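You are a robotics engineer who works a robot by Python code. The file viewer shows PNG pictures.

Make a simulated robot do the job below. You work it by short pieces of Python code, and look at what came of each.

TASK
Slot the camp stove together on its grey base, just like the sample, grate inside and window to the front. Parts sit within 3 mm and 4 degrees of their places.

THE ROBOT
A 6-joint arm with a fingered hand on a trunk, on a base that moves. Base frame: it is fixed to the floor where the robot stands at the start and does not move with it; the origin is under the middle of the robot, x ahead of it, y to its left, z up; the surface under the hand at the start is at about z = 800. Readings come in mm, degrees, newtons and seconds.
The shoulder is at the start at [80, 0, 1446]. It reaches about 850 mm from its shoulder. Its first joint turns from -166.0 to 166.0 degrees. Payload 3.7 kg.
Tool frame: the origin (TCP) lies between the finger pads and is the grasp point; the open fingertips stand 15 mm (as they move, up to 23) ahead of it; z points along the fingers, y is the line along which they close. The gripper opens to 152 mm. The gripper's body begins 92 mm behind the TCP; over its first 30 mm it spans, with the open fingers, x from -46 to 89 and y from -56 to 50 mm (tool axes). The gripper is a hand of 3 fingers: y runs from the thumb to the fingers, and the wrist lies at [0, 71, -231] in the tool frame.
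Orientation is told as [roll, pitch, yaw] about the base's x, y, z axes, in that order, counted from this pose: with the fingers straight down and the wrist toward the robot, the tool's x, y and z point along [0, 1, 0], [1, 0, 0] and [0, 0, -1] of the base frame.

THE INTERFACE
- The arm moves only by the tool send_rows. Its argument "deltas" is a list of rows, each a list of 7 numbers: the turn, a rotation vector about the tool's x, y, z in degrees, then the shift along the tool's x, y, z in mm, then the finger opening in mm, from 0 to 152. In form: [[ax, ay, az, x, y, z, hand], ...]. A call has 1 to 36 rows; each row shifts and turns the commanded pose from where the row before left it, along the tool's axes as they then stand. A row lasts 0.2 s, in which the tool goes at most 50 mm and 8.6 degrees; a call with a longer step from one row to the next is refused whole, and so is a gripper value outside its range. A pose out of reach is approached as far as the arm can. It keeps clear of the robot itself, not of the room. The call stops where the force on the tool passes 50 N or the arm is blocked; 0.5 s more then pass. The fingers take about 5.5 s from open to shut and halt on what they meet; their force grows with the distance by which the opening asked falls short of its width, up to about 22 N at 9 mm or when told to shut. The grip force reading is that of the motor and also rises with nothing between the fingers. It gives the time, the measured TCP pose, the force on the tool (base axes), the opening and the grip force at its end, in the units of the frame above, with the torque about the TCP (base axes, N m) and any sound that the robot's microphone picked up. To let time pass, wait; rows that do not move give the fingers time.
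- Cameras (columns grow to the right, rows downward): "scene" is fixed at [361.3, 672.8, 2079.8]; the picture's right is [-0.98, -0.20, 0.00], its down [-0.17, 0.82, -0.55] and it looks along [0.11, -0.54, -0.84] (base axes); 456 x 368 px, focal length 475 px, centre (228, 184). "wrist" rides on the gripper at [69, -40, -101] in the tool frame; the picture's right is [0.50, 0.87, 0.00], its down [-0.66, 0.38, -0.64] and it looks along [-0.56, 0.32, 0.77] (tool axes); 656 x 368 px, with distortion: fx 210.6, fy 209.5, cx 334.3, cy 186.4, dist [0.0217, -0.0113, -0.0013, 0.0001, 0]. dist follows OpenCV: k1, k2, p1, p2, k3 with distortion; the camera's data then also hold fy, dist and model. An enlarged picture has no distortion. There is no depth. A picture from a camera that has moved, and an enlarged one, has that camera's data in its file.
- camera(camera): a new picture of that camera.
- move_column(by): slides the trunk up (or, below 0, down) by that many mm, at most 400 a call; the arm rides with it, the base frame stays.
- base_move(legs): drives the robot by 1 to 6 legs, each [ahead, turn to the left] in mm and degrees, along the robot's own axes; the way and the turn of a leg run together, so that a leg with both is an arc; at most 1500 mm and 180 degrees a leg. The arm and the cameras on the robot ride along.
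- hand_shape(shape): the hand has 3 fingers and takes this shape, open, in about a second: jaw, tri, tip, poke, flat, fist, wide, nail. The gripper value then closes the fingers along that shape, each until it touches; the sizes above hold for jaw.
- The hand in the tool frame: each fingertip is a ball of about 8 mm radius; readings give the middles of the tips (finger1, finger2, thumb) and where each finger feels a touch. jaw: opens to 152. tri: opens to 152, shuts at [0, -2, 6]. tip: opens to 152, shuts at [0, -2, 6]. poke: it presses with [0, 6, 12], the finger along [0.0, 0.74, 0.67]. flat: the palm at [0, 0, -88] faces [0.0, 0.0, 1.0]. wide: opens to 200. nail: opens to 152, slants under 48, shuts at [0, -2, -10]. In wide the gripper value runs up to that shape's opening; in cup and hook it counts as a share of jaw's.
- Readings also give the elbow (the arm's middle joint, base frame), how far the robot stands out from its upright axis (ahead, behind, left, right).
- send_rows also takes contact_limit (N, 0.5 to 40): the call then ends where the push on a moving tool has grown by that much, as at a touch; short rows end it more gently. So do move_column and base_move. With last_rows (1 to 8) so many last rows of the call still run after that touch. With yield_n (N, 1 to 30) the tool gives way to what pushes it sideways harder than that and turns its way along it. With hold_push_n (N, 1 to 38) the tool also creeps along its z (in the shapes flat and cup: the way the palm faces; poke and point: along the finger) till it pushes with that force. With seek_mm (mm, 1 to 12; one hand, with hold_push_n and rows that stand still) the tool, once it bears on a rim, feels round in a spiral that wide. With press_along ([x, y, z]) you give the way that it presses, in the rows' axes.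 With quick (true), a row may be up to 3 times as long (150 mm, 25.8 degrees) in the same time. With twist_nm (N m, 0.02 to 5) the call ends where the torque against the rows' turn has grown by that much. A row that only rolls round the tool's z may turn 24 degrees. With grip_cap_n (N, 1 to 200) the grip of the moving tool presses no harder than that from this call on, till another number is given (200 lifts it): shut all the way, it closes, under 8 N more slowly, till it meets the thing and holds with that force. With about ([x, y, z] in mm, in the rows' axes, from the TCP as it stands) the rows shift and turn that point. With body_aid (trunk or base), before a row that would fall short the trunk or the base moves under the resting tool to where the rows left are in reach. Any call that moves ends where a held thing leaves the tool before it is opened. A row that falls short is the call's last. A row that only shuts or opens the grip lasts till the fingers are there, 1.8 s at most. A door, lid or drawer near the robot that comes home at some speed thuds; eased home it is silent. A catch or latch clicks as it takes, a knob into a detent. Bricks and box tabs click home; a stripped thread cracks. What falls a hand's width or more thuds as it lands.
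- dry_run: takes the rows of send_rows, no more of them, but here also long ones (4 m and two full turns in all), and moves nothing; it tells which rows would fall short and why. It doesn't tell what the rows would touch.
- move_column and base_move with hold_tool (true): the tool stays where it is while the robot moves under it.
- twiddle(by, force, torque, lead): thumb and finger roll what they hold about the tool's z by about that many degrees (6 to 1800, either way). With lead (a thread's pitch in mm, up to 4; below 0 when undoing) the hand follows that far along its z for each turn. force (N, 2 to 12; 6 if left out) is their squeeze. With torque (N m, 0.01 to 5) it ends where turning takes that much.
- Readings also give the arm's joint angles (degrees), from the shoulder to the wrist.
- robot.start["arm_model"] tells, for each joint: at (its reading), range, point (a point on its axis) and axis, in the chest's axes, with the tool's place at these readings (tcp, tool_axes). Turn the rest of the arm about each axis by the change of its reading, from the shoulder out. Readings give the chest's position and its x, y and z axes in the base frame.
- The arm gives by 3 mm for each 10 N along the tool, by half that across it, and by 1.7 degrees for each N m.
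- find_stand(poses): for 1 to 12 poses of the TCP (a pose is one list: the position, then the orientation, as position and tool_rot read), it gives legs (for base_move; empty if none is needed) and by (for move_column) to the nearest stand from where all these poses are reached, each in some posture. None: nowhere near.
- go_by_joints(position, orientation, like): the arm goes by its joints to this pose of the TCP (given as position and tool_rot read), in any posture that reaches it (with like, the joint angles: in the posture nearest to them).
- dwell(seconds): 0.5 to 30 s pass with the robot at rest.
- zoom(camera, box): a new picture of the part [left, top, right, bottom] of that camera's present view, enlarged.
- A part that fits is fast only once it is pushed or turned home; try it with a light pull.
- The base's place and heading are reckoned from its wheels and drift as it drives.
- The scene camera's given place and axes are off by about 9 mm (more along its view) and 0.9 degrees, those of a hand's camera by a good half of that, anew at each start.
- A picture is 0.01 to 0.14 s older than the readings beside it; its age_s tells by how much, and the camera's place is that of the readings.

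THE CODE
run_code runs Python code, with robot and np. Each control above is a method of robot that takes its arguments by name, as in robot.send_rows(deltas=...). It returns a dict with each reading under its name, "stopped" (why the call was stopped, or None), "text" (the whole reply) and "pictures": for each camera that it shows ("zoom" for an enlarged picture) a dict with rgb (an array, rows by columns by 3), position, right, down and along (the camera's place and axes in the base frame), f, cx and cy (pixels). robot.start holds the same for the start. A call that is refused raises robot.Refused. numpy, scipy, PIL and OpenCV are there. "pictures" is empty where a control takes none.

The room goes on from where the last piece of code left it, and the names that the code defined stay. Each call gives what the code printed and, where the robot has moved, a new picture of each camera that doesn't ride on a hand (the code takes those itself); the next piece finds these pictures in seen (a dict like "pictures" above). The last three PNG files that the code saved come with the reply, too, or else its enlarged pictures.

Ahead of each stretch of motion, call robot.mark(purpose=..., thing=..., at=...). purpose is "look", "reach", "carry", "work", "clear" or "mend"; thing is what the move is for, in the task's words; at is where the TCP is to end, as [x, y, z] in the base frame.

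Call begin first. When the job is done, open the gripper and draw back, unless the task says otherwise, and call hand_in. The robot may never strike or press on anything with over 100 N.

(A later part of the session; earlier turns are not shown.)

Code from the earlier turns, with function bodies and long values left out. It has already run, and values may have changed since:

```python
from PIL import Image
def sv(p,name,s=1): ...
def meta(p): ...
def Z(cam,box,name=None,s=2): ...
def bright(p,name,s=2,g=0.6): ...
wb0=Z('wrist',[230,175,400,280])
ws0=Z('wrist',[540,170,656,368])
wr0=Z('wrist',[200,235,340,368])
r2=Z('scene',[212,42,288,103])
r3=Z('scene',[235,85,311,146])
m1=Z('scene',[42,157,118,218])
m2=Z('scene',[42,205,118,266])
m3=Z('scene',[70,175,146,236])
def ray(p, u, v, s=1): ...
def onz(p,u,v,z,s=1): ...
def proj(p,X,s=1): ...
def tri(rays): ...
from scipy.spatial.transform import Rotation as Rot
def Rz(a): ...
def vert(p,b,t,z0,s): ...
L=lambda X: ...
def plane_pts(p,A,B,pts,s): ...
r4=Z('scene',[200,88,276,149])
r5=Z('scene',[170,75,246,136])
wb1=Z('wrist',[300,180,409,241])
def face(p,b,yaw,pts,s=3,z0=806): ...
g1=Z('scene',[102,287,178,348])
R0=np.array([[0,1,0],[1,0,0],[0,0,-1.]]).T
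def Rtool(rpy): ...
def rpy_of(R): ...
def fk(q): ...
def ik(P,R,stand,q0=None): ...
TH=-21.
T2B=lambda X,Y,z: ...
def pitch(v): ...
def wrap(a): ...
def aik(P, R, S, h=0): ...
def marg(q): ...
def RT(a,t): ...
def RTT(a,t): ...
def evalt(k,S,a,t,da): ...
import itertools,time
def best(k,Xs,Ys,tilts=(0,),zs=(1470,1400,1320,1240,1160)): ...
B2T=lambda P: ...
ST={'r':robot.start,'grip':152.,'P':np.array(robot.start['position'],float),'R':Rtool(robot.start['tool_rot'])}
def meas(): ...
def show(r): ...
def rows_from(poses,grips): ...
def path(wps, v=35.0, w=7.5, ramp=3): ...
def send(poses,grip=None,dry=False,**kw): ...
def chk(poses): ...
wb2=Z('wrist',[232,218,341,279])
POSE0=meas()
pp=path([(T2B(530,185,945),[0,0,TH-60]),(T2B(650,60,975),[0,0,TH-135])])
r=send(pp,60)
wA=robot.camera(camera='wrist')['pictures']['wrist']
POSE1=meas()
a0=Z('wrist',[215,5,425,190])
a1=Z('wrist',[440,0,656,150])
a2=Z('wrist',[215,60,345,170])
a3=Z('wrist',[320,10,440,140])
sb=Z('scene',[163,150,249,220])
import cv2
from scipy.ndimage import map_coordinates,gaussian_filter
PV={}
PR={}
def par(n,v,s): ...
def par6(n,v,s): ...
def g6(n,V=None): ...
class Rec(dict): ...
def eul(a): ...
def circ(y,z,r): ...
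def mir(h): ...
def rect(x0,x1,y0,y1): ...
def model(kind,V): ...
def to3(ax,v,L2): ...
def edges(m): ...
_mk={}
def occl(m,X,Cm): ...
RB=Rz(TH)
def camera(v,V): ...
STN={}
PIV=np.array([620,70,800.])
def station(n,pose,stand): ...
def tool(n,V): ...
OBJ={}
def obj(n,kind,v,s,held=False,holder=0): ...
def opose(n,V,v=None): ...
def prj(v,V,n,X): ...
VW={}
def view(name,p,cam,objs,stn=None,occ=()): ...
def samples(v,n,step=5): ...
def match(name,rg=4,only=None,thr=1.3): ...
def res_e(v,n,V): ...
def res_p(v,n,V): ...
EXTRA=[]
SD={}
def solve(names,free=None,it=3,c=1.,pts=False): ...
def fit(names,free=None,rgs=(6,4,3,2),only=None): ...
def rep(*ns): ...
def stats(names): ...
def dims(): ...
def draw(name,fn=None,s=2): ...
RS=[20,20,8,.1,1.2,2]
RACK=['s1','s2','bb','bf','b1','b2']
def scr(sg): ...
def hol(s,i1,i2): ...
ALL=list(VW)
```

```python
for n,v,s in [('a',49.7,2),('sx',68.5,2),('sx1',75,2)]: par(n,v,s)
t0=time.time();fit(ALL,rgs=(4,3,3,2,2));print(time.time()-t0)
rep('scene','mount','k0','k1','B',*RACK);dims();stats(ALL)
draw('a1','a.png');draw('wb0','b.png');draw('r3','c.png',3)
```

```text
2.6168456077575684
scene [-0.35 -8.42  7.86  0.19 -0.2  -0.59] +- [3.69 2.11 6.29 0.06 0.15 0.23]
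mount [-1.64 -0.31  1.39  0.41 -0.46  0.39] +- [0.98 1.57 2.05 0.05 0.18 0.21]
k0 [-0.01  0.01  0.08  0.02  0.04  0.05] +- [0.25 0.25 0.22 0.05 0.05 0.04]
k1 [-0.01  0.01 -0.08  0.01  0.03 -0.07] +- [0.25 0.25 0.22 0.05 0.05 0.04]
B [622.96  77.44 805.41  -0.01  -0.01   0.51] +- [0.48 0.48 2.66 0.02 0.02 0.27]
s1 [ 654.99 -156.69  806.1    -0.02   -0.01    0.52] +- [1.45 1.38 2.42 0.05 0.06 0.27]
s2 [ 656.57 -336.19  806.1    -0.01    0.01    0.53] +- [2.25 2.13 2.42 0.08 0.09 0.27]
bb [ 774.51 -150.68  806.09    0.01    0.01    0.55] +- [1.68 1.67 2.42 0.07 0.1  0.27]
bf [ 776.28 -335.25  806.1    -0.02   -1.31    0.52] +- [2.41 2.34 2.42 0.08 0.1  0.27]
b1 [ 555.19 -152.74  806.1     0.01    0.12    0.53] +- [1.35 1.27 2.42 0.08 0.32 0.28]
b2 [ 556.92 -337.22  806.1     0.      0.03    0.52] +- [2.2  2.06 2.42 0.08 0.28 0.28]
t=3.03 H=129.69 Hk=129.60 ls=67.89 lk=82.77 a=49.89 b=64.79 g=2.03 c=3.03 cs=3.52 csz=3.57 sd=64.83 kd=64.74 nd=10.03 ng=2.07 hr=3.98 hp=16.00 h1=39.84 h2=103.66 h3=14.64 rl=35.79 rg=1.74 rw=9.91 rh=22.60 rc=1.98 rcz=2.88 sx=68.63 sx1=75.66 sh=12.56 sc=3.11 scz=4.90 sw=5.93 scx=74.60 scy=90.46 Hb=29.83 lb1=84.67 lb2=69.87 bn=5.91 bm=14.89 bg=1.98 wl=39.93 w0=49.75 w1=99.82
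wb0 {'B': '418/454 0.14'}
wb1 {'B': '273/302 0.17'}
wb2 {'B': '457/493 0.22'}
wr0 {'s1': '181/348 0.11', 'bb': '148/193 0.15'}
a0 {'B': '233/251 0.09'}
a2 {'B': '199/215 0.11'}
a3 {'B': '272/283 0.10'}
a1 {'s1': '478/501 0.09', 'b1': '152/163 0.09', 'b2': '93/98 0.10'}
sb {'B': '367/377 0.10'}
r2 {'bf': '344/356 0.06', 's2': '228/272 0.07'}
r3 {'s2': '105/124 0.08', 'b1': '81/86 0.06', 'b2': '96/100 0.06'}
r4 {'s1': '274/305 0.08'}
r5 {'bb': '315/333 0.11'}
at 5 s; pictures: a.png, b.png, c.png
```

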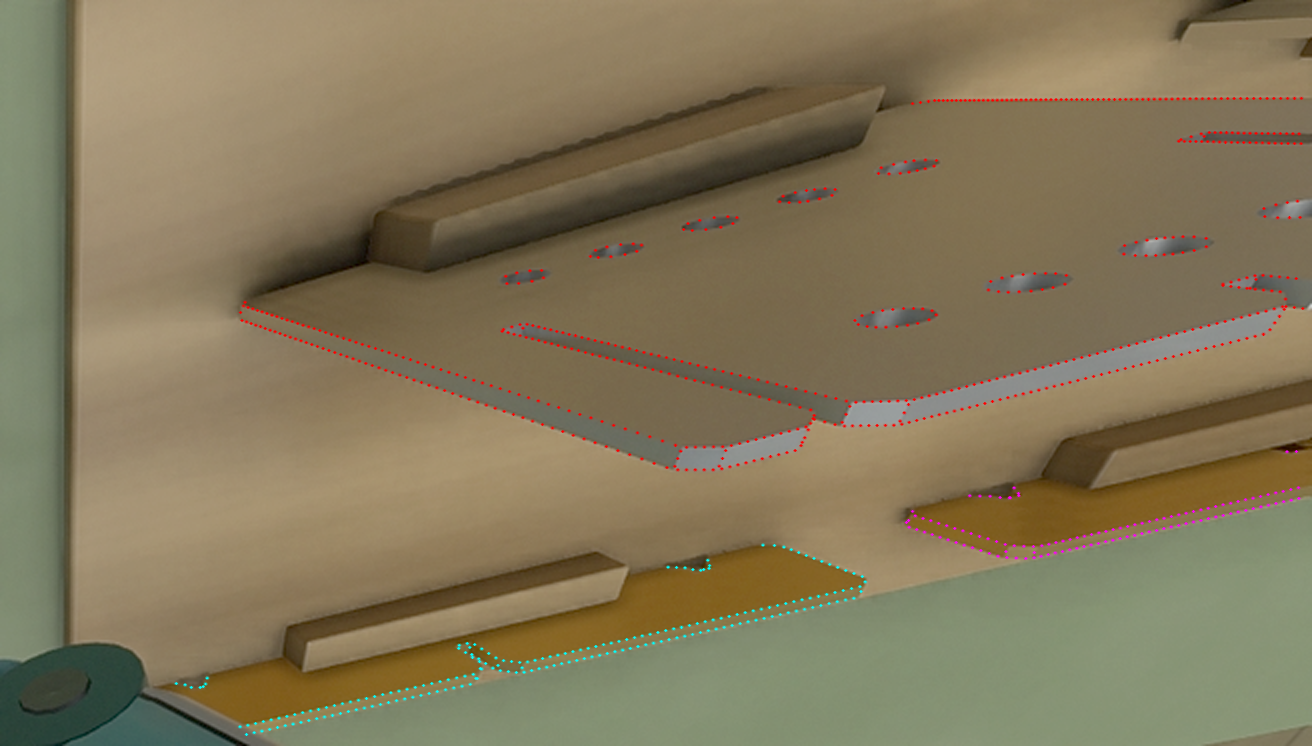

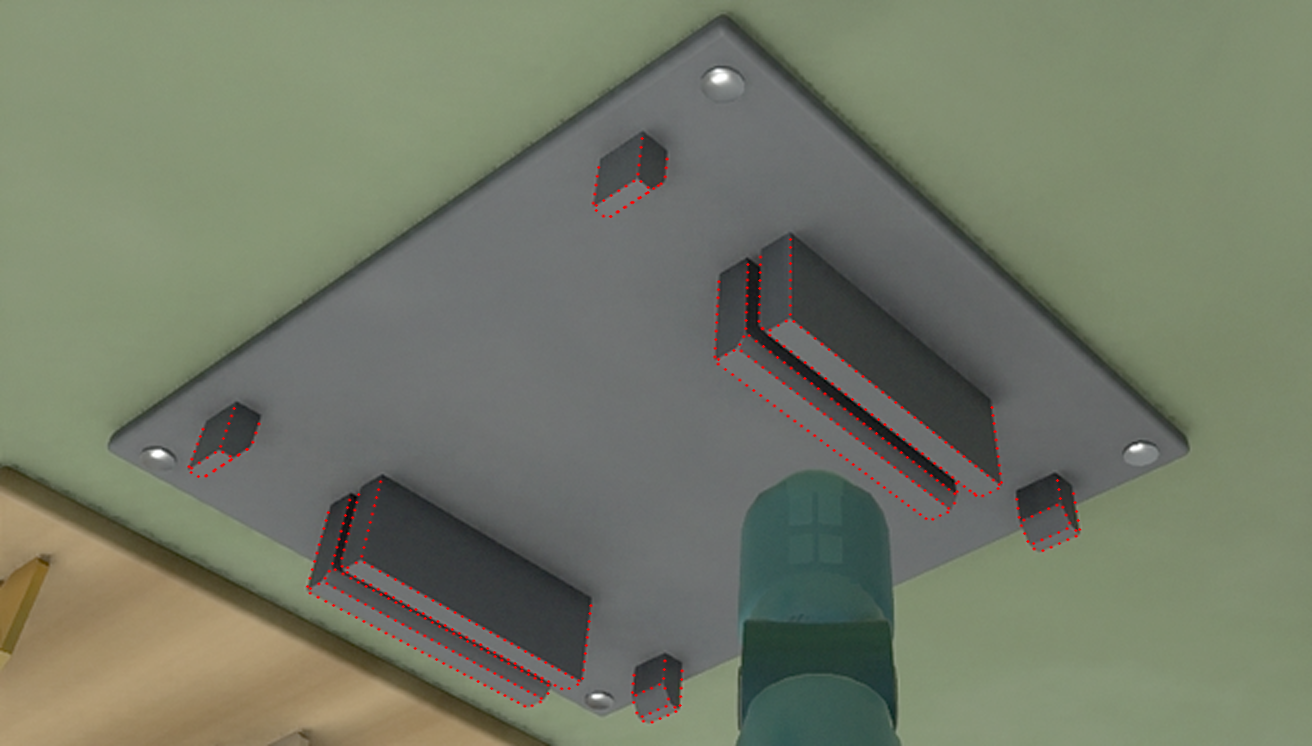

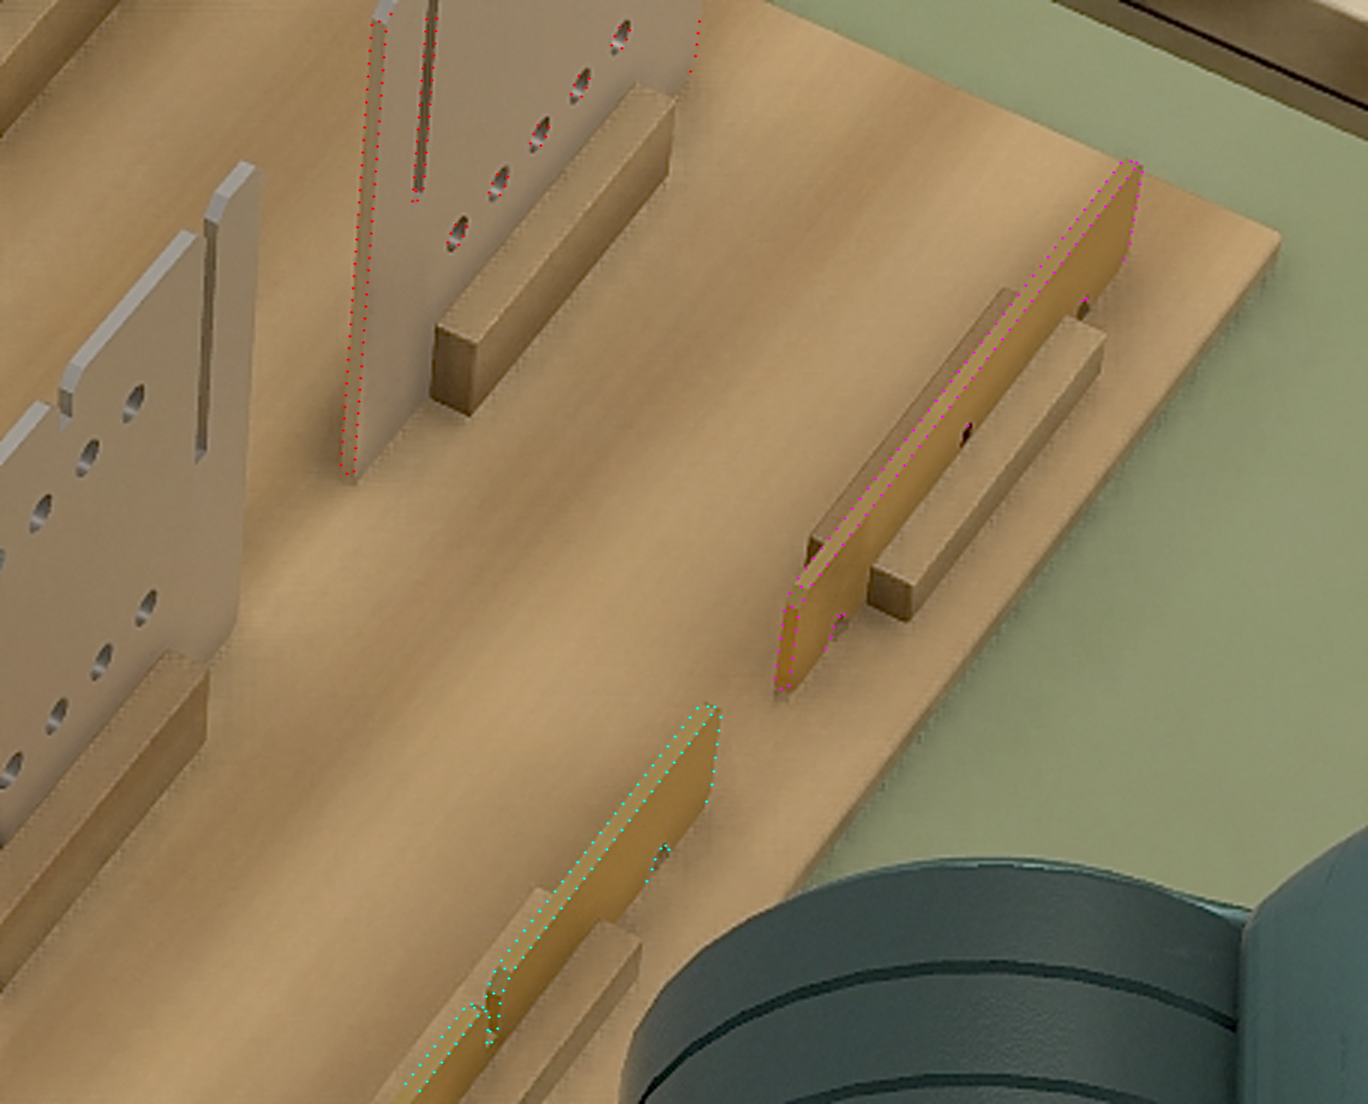

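```python
for n,v in dict(H=130,Hk=130,ls=68,lk=83,a=50,b=65,lb1=85,lb2=70,Hb=30,hp=16,h1=40,h2=104).items(): PR[n]=(v,.08)
fit(ALL,rgs=(2,2))
def cray(name,u,v_,s=1):
    v=VW[name];Pc,Rc=camera(v,PV);p=v['p'];d=Rc@[(u/s-p['cx'])/p['f'],(v_/s-p['cy'])/p['f'],1];return Pc,d/np.linalg.norm(d)
def conz(name,u,v_,z,s=1): o,d=cray(name,u,v_,s);return o+d*(z-o[2])/d[2]
obj('G','grate',[530,540,800,0,0,0],[30,30,2,.02,.02,5]);view('g1',g1,'scene',['G'])
VW['g1']['pts']['G']=(lambda V:[(V['gx'],-V['gy'],V['gt']),(-V['gx'],-V['gy'],V['gt']),(-V['gx'],V['gy'],V['gt']),(V['gx'],V['gy'],V['gt']),(0,V['tl'],V['tz']),(0,-V['tl'],V['tz'])],np.array([(702,54),(1173,364),(673,1046),(191,709),(615,557),(717,415)])/3)
solve(['g1'],free={'G','gx','gy','tl','tz'},it=5,pts=True);fit(['g1'],free={'G','gx','gy','gt','tl','tz','tt','qx','q0','qp','qw'},rgs=(4,3,2));rep('G')
obj('SB','base',[835,380,830,0,0,0],[30,30,10,.02,.02,5]);view('m2',m2,'scene',['SB']);view('m3',m3,'scene',['SB'])
VW['m2']['pts']['SB']=(scr([(1,1),(-1,1)]),np.array([(173,356),(861,811)])/3);VW['m3']['pts']['SB']=(scr([(-1,-1)]),np.array([(1089,526)])/3)
view('ws0',ws0,'k0',['SB']);VW['ws0']['pts']['SB']=(scr([(-1,1)]),np.array([(1096,60)])/2)
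solve(['m2','m3','ws0'],free={'SB'},it=5,pts=True);rep('SB')
PLACE={'L':('side',[0,65,0,90]),'R':('side',[0,-65,0,90]),'K':('back',[50,0,0,0]),'F':('front',[-50,0,0,0]),'U':('bar1',[0,0,114,0]),'V':('bar2',[0,0,114,90]),'Q':('grate',[0,0,22.6,0])}
def place(base,k): q=g6(base);p=PLACE[k][1];return np.r_[q[:3]+Rz(q[5])@p[:3],0,0,q[5]+p[3]]
SN=[]
for k in PLACE: obj('S'+k,PLACE[k][0],place('SB',k),[.3,.3,3,.2,.2,.3]);SN.append('S'+k)
for n,p,c in [('m1',m1,'scene'),('m2',m2,'scene'),('m3',m3,'scene'),('ws0',ws0,'k0')]: view(n,p,c,['SB']+SN)
SV=['m1','m2','m3','ws0'];fit(SV,free=set(['SB']+SN),rgs=(3,3,2))
for k in PLACE: print(k,g6('S'+k)-place('SB',k))
stats(SV+['g1']);dims();rep('mount','B',*RACK)
draw('m1','a.png',3);draw('ws0','b.png');draw('g1','c.png',2)
```

```text
G [526.83 532.7  800.06   0.    -0.     0.66] +- [0.66 0.34 1.99 0.02 0.02 0.05]
SB [830.14 379.17 843.92  -0.    -0.     0.46] +- [0.39 0.26 0.47 0.02 0.02 0.17]
L [ 0.16 -0.12 -1.42  0.06  0.02  0.01]
R [-0.03  0.03 -1.06  0.05  0.03 -0.01]
K [ 0.03  0.03 -0.87 -0.01 -0.02  0.04]
F [ 0.55 -0.13 -0.81 -0.06 -0.22  0.  ]
U [ 0.03  0.06 -0.7  -0.02  0.09  0.  ]
V [ 0.15  0.04 -0.5   0.01 -0.01  0.03]
Q [-0.51 -0.59  1.36 -0.22  0.27 -0.04]
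m1 {'SB': '7/9 0.06', 'SL': '101/116 0.15', 'SR': '163/172 0.13', 'SK': '235/270 0.08', 'SF': '265/289 0.18', 'SU': '219/226 0.12', 'SV': '158/165 0.15', 'SQ': '224/301 0.13'}
m2 {'SB': '87/92 0.10', 'SL': '157/179 0.13', 'SK': '76/79 0.06', 'SF': '297/337 0.27', 'SU': '42/45 0.12', 'SQ': '126/149 0.15'}
m3 {'SB': '56/62 0.09', 'SL': '96/101 0.11', 'SR': '147/159 0.12', 'SK': '33/51 0.08', 'SF': '432/478 0.19', 'SU': '111/114 0.12', 'SV': '116/121 0.18', 'SQ': '252/326 0.15'}
ws0 {'SB': '21/24 0.49', 'SL': '106/112 0.16', 'SR': '38/78 0.39', 'SK': '18/23 0.45', 'SF': '359/477 0.36', 'SU': '20/25 0.09', 'SV': '60/64 0.22', 'SQ': '40/73 0.61'}
g1 {'G': '1150/1151 0.03'}
t=3.04 H=130.04 Hk=129.99 ls=68.03 lk=82.99 a=50.00 b=64.96 g=2.03 c=3.05 cs=3.52 csz=3.57 sd=65.03 kd=64.93 nd=10.03 ng=2.07 hr=3.99 hp=16.03 h1=40.00 h2=103.98 h3=15.04 rl=35.88 rg=1.75 rw=9.94 rh=22.59 rc=1.98 rcz=2.88 sx=68.82 sx1=75.86 sh=12.53 sc=3.11 scz=4.91 sw=5.94 scx=74.60 scy=90.46 Hb=29.99 lb1=84.99 lb2=70.01 bn=5.99 bm=14.95 bg=2.05 wl=40.04 w0=49.92 w1=100.12 gx=46.02 gy=60.99 gt=0.09 tl=12.68 tt=1.79 tz=22.82 qx=35.93 q0=21.00 qp=12.00 qw=1.97
mount [-1.52 -0.51  0.8   0.41 -0.47  0.4 ] +- [0.96 1.54 1.82 0.05 0.18 0.21]
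B [623.16  77.29 805.16  -0.01  -0.01   0.5 ] +- [0.33 0.41 2.62 0.02 0.02 0.27]
s1 [ 655.26 -157.42  805.76   -0.01   -0.01    0.52] +- [1.37 0.58 2.35 0.05 0.05 0.27]
s2 [ 656.86 -337.39  805.76   -0.01    0.01    0.52] +- [2.2  0.67 2.35 0.08 0.09 0.27]
bb [ 775.1  -151.42  805.76    0.      0.      0.55] +- [1.35 1.13 2.35 0.07 0.09 0.27]
bf [ 776.88 -336.44  805.76   -0.01   -1.33    0.52] +- [2.2  1.17 2.35 0.07 0.09 0.27]
b1 [ 555.19 -153.37  805.76    0.01    0.15    0.53] +- [1.35 0.29 2.35 0.08 0.32 0.28]
b2 [ 556.93 -338.36  805.76   -0.      0.03    0.52] +- [2.2  0.36 2.35 0.08 0.28 0.28]
at 5 s; pictures: a.png, b.png, c.png
```

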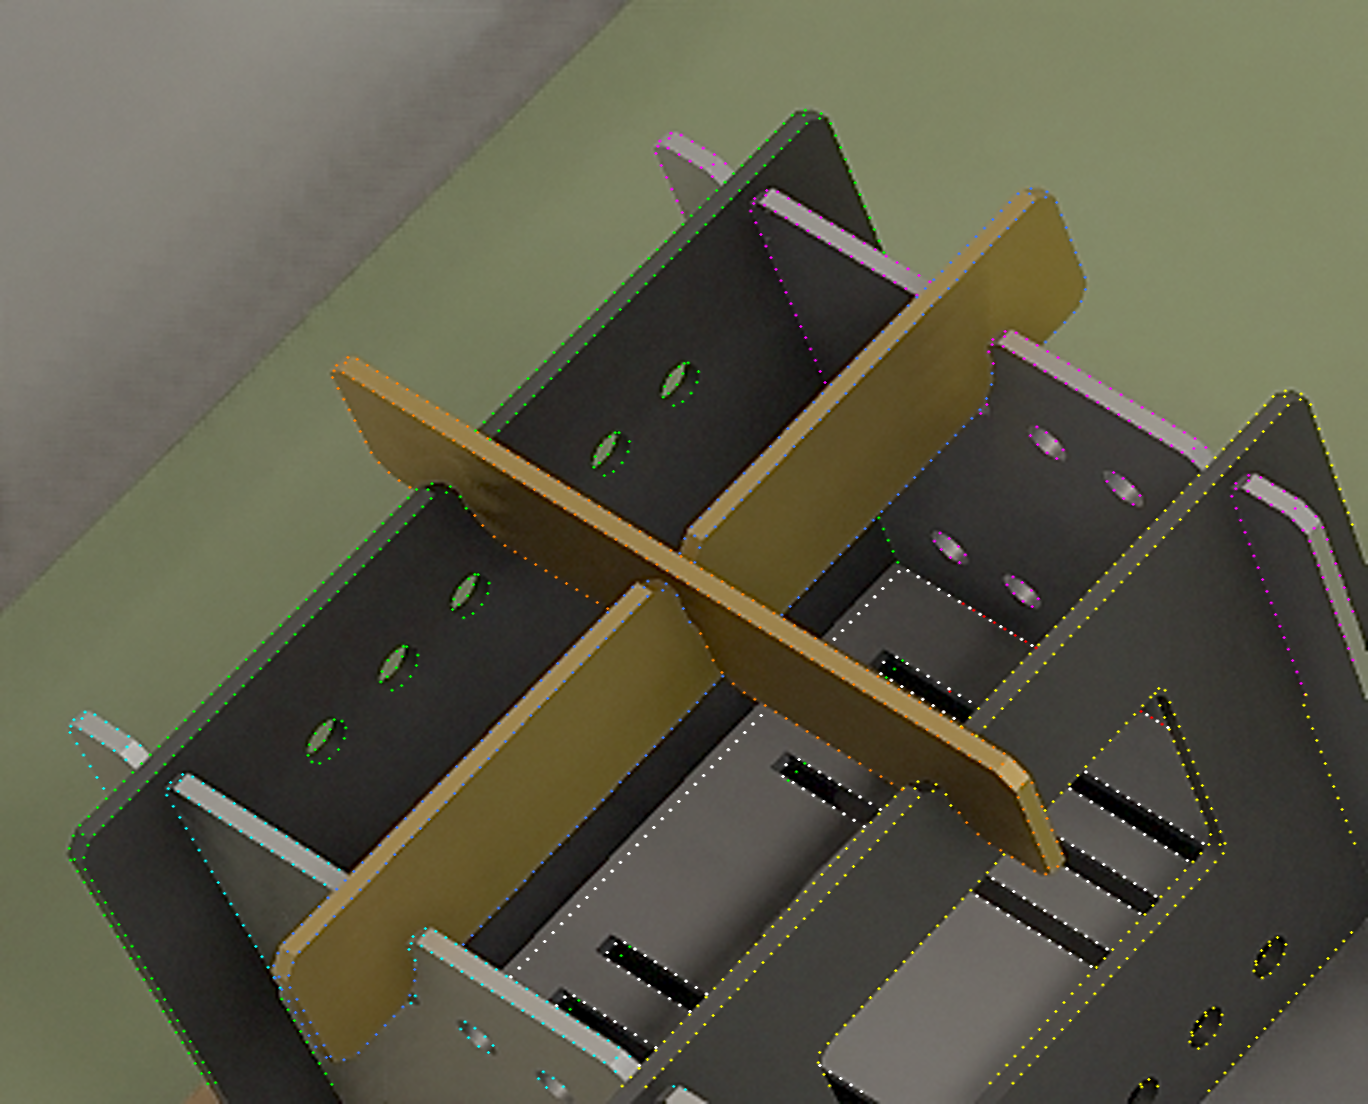

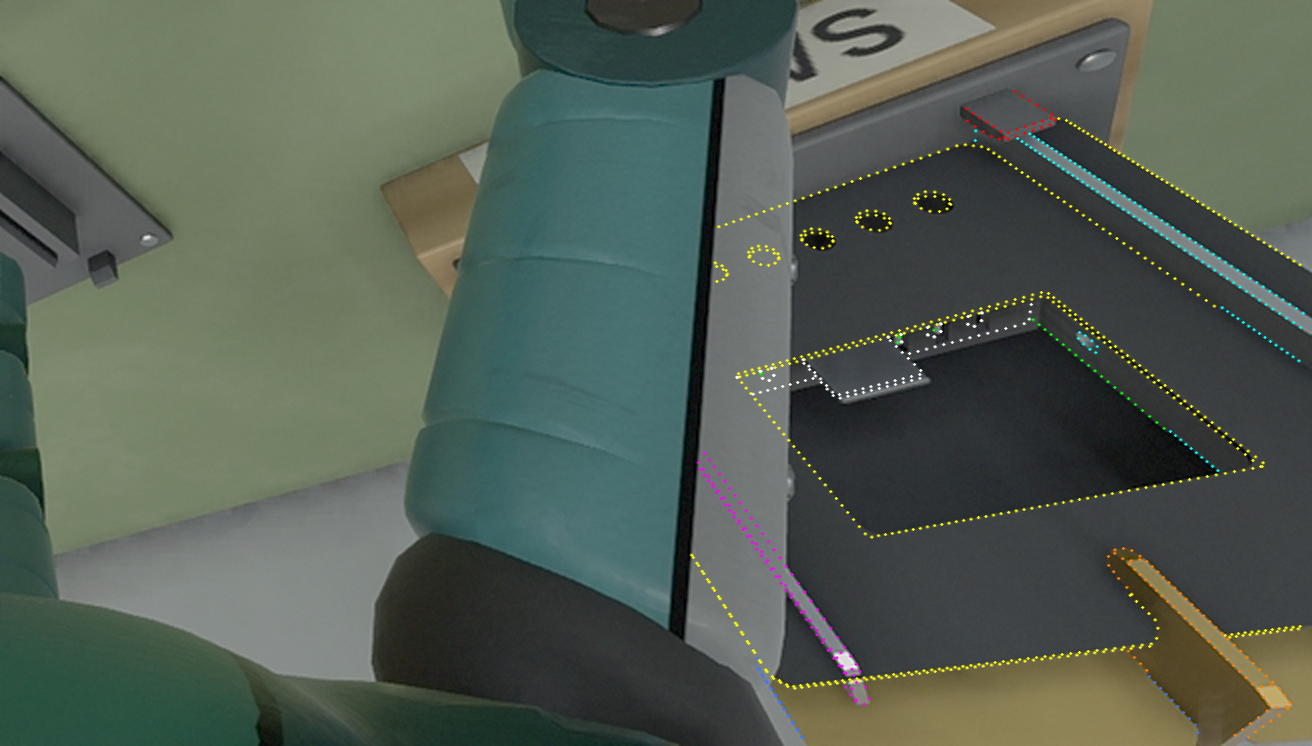

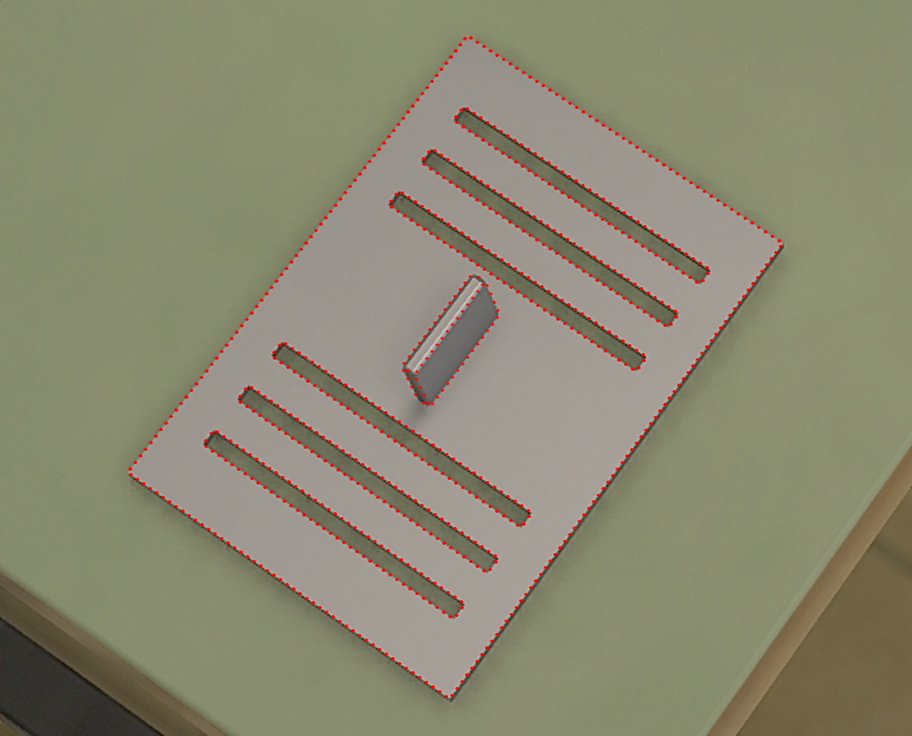

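```python
PV['gt']=3;PR['gt']=(3,.3);PV['tz']=26;PV['G.2']-=3
x,y,h=ST['r']['robot x, y, heading'];p0=B2T([x,y,0]);hd=74;ax=np.array([245,-30,0])-Rz(hd)@[80,0,0];d=ax-p0;a=np.degrees(np.arctan2(d[1],d[0]))
legs=[[0,float(a-(h-TH))],[float(np.linalg.norm(d)),0],[0,float(hd-a)]];print(legs)
r=robot.base_move(legs=legs,hold_tool=True);ST['r']=r;print(r['text']);ST['P'],ST['R']=meas();show(r)
wA=robot.camera(camera='wrist')['pictures']['wrist'];sv(wA,'a.png',2)
```

```text
[[0, -45.814068423290806], [246.41536066839888, 0], [0, 99.01406842329081]]
t: 31.2
position: [626.6, -173.6, 974.9]
tool_rot: [-0.3, 0.1, -154.8]
ft_force: [0.7, 0.3, -0.2]
ft_torque: [-0.03, -0.01, -0.01]
gripper_width: 60.3
finger_force: 0.1
shape: jaw
fingertips: [[32.7, 18.7, 6.3], [-31.8, 18.9, 6.1], [-0.8, -38.4, 6.5]]
joint angles: [68.9, 11.7, 0.0, 105.2, 24.5, -84.5, 145.4]
elbow: [319.9, -145.7, 1118.7]
trunk travel left (down, up): [-806.0, 34.0]
robot x, y, heading: [173.6, -183.2, 54.6]
stands out: [342.0, 268.0, 304.0, 473.0]
chest position: [173.5, -183.9, 1445.9]
chest axes: [[0.5784, 0.8158, 0.0001], [-0.8158, 0.5784, 0.0], [0.0, -0.0001, 1.0]]
t 31.2 stop None T [647.19  62.48 974.9 ] rot [-0.3, 0.1, -154.8] F [0.7, 0.3, -0.2] M [-0.03, -0.01, -0.01] w 60.3 0.1 q [68.9, 11.7, 0.0, 105.2, 24.5, -84.5, 145.4] chest 1445.9
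at 31 s; pictures: scene, a.png
```

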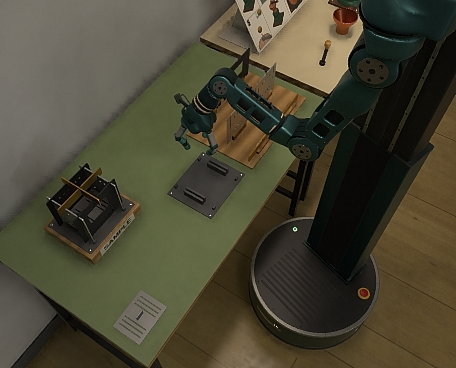

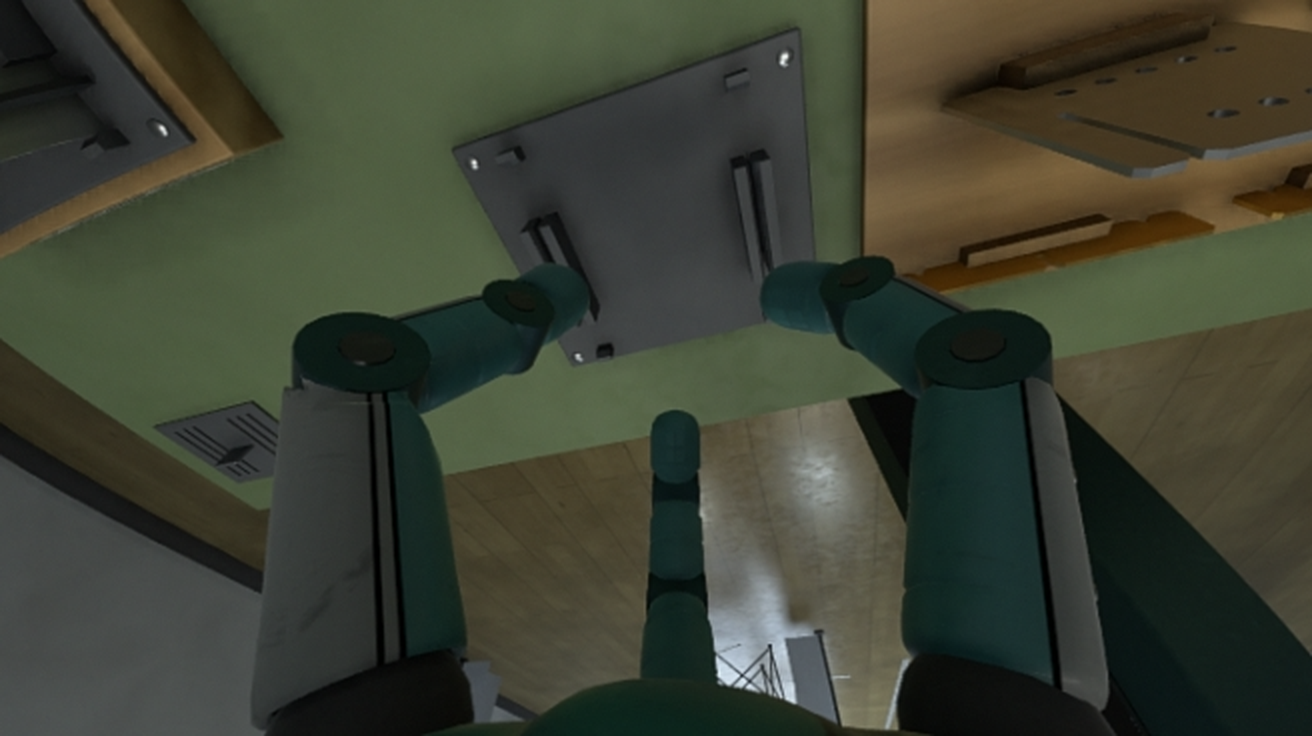

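```python
CUR={'st':'st1','n':2}
def newstand(n,P_true=None,yaw_true=None):
    prev=g6(CUR['st']) if CUR['st']+'.0' in PV else np.zeros(6);prev[2:5]=0
    par6(n,prev,[15,15,.3,.04,.04,2]);CUR['st']=n
def W2C(P,R):
    s=g6(CUR['st']);Rs=eul(s[3:]);return RB@(PIV+Rs.T@(np.array(P)-PIV-s[:3])),RB@Rs.T@R
def C2W(P,R):
    s=g6(CUR['st']);Rs=eul(s[3:]);return PIV+s[:3]+Rs@(RB.T@P-PIV),Rs@RB.T@R
def snap(wobjs=(),sobjs=(),occ=(),wboxes=(),sboxes=(),auto=True):
    n='k%d'%CUR['n'];CUR['n']+=1;station(n,meas(),CUR['st']);out=[];CUR['k']=n
    for cam,objs,bx in(('wrist',wobjs,wboxes),('scene',sobjs,sboxes)):
        if not objs: continue
        c=n if cam=='wrist' else 'scene';oc=[o for o in list(wobjs)+list(sobjs)+list(occ) if o not in objs]
        p=robot.camera(camera=cam)['pictures'][cam];CUR[cam]=p;view('_',p,c,objs,n,oc);h,w_=p['rgb'].shape[:2];boxes=[list(b) for b in bx]
        for o in (objs if auto else ()):
            u=samples(VW['_'],o,2)[2]
            if len(u)<15: continue
            lo=u.min(0)-5;hi=u.max(0)+5;m=(lo+hi)/2;sz=np.maximum(hi-lo,[w_/6,h/6])/2
            b=np.clip(np.r_[m-sz,m+sz],0,[w_,h,w_,h])
            if not any(np.abs(b-np.array(q)).max()<12 for q in boxes): boxes.append(list(b))
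        for i,b in enumerate(boxes):
            k=f'{n}{cam[0]}{i}';view(k,Z(cam,b),c,objs,n,oc);out.append(k)
    return out
def sheet(names,fn,s=1.5):
    ims=[draw(k,None,s) for k in names];W_=max(i.shape[1] for i in ims);H_=max(i.shape[0] for i in ims);nc=2 if len(ims)>1 else 1
    o=np.zeros((H_*((len(ims)+nc-1)//nc),W_*nc,3),np.uint8)
    for j,i in enumerate(ims): o[(j//nc)*H_:(j//nc)*H_+i.shape[0],(j%nc)*W_:(j%nc)*W_+i.shape[1]]=i
    Image.fromarray(o).save(fn)
newstand('st1');PV['st1.5']=-.8
dP=tool('k1',PV)[0]-C2W(*meas())[0];PV['st1.0']+=dP[0];PV['st1.1']+=dP[1]
V2=snap(['B','s1','b1','b2'],['B'])
fit(V2,free={'st1','k2'},rgs=(8,5,3));ALL+=V2;fit(ALL,rgs=(2,2));rep('st1','k0','k1','k2','mount','scene','B','s1');stats(V2)
# fingertips against the model
fp=Z('wrist',[230,110,450,235]);view('fp',fp,'k2',[]);Pc,Rc=camera(VW['fp'],PV);Pt,Rt=tool('k2',PV)
im=draw('fp')
for tp in ST['r']['fingertips']:
    c=Rc.T@(Pt+Rt@tp-Pc);d=np.linalg.norm(c);e1=np.cross(c,[0,1,0]);e1/=np.linalg.norm(e1);e2=np.cross(c/d,e1)
    for a in np.arange(0,6.28,.1):
        q=c*(1-64/d/d)+8*np.sqrt(1-64/d/d)*(e1*np.cos(a)+e2*np.sin(a));cv2.circle(im,(int(2*(fp['cx']+fp['f']*q[0]/q[2])),int(2*(fp['cy']+fp['f']*q[1]/q[2]))),1,(255,0,0),-1)
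Image.fromarray(im).save('a.png')
```

```text
st1 [ 2.15 -3.13 -0.08 -0.01 -0.11 -0.87] +- [0.37 0.38 0.22 0.04 0.04 0.08]
k0 [-0.01  0.01  0.06 -0.01 -0.02  0.07] +- [0.25 0.25 0.19 0.05 0.05 0.04]
k1 [-0.01  0.01 -0.01  0.02  0.23 -0.08] +- [0.25 0.25 0.18 0.04 0.04 0.04]
k2 [ 0.   -0.   -0.06 -0.02 -0.26 -0.  ] +- [0.25 0.25 0.21 0.04 0.04 0.06]
mount [-1.59 -0.57  0.72  0.5  -0.47  0.34] +- [0.95 1.54 1.81 0.05 0.17 0.21]
scene [ -0.53 -10.01   3.45   0.12  -0.19  -0.65] +- [3.64 1.87 2.15 0.05 0.15 0.22]
B [623.12  77.38 804.92  -0.    -0.     0.57] +- [0.33 0.41 2.62 0.02 0.02 0.27]
s1 [ 655.33 -157.29  805.59    0.03    0.11    0.57] +- [1.36 0.58 2.35 0.05 0.05 0.27]
k2w0 {'B': '283/307 0.30'}
k2w1 {'s1': '294/541 0.75', 'b2': '22/40 0.17'}
k2w2 {'s1': '51/52 0.34', 'b1': '86/299 1.22'}
k2w3 {'s1': '202/225 0.59', 'b1': '50/142 0.95', 'b2': '75/182 0.21'}
k2s0 {'B': '421/433 0.12'}
at 31 s; pictures: a.png
```

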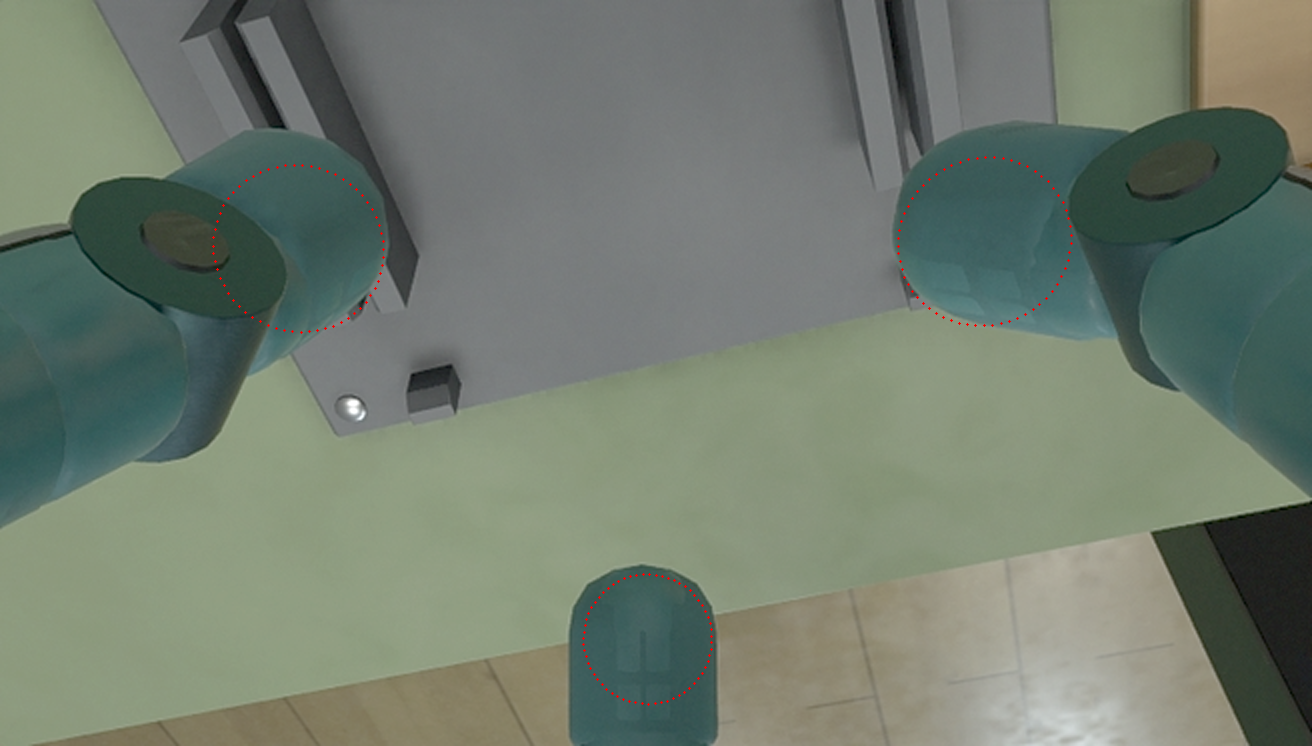

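```python
SS=[.8,.8,.8,.3,.3,.3]
def station(n,pose,stand): STN[n]=(stand,RB.T@pose[0],RB.T@pose[1]);par6(n,[0]*6,SS)
for n in('k0','k1','k2'):
    for i in range(6): PR[f'{n}.{i}']=(0,SS[i])
fit(V2,free={'st1','k2'},rgs=(8,5,3));fit(ALL,rgs=(3,2,2));rep('st1','k0','k1','k2','mount','scene','B','s1');stats(V2)
for k,p in(('k0',wb0),('k1',a0),('k2',fp)):
    _,P,R=STN[k];print(R.T@(RB.T@p['position']-P),Rot.from_matrix(R.T@RB.T@np.c_[p['right'],p['down'],p['along']]).as_euler('xyz',degrees=True))
r=ST['r'];p,R,_=fk(np.array(r['joint angles']));Rc=np.array(r['chest axes']).T;print(Rc@p+r['chest position'],rpy_of(Rc@R),r['position'],r['tool_rot'])
```

```text
st1 [ 1.7  -2.86 -0.02 -0.   -0.01 -1.01] +- [1.13 1.15 0.29 0.04 0.04 0.35]
k0 [-0.1   0.09  0.14 -0.01 -0.02 -0.05] +- [0.79 0.79 0.49 0.16 0.16 0.2 ]
k1 [-0.11  0.1  -0.01  0.04  0.21 -0.22] +- [0.79 0.79 0.48 0.16 0.16 0.2 ]
k2 [ 0.   -0.01 -0.16 -0.05 -0.51 -0.02] +- [0.8  0.8  0.5  0.16 0.16 0.3 ]
mount [-1.48 -0.54  0.76  0.5  -0.43  0.34] +- [1.11 1.63 1.87 0.16 0.22 0.24]
scene [-1.03 -9.66  3.34  0.13 -0.17 -0.56] +- [3.87 1.97 2.19 0.05 0.16 0.24]
B [623.    77.33 804.92  -0.01  -0.01   0.46] +- [0.65 0.7  2.62 0.02 0.02 0.28]
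s1 [ 654.81 -157.37  805.61    0.03    0.08    0.48] +- [1.55 0.82 2.36 0.05 0.05 0.28]
k2w0 {'B': '284/307 0.29'}
k2w1 {'s1': '278/541 0.51', 'b2': '22/40 0.25'}
k2w2 {'s1': '51/52 0.42', 'b1': '126/298 0.95'}
k2w3 {'s1': '201/224 0.48', 'b1': '50/141 0.39', 'b2': '76/183 0.32'}
k2s0 {'B': '422/432 0.12'}
[  69.53  -40.02 -101.3 ] [-40.1    0.01  59.97]
[  69.84  -39.3  -101.17] [-40.04   0.04  59.96]
[  69.51  -40.27 -101.2 ] [-39.94   0.05  59.84]
[ 625.69 -174.07  975.56] [  -0.26    0.15 -154.74] [626.6, -173.6, 974.9] [-0.3, 0.1, -154.8]
at 31 s; pictures: none, as the robot has not moved
```

```python
draw('k2w1','a.png');draw('k2w2','b.png');draw('k2w0','c.png');print(meta(VW['k2w1']['p']),meta(a1))
```

```text
{'position': array([ 692.7, -219.9, 1075.8]), 'right': array([-0.57, -0.82, -0.  ]), 'down': array([-0.63,  0.43,  0.64]), 'along': array([-0.53,  0.37, -0.76]), 'f': 650.6, 'cx': -395.6, 'cy': 618.0, 'age_s': 0.031} {'position': array([ 693.5, -224.8, 1075.7]), 'right': array([-0.58, -0.81,  0.  ]), 'down': array([-0.62,  0.45,  0.64]), 'along': array([-0.52,  0.37, -0.77]), 'f': 482.5, 'cx': -184.4, 'cy': 455.2, 'age_s': 0.049}
at 31 s; pictures: a.png, b.png, c.png
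```

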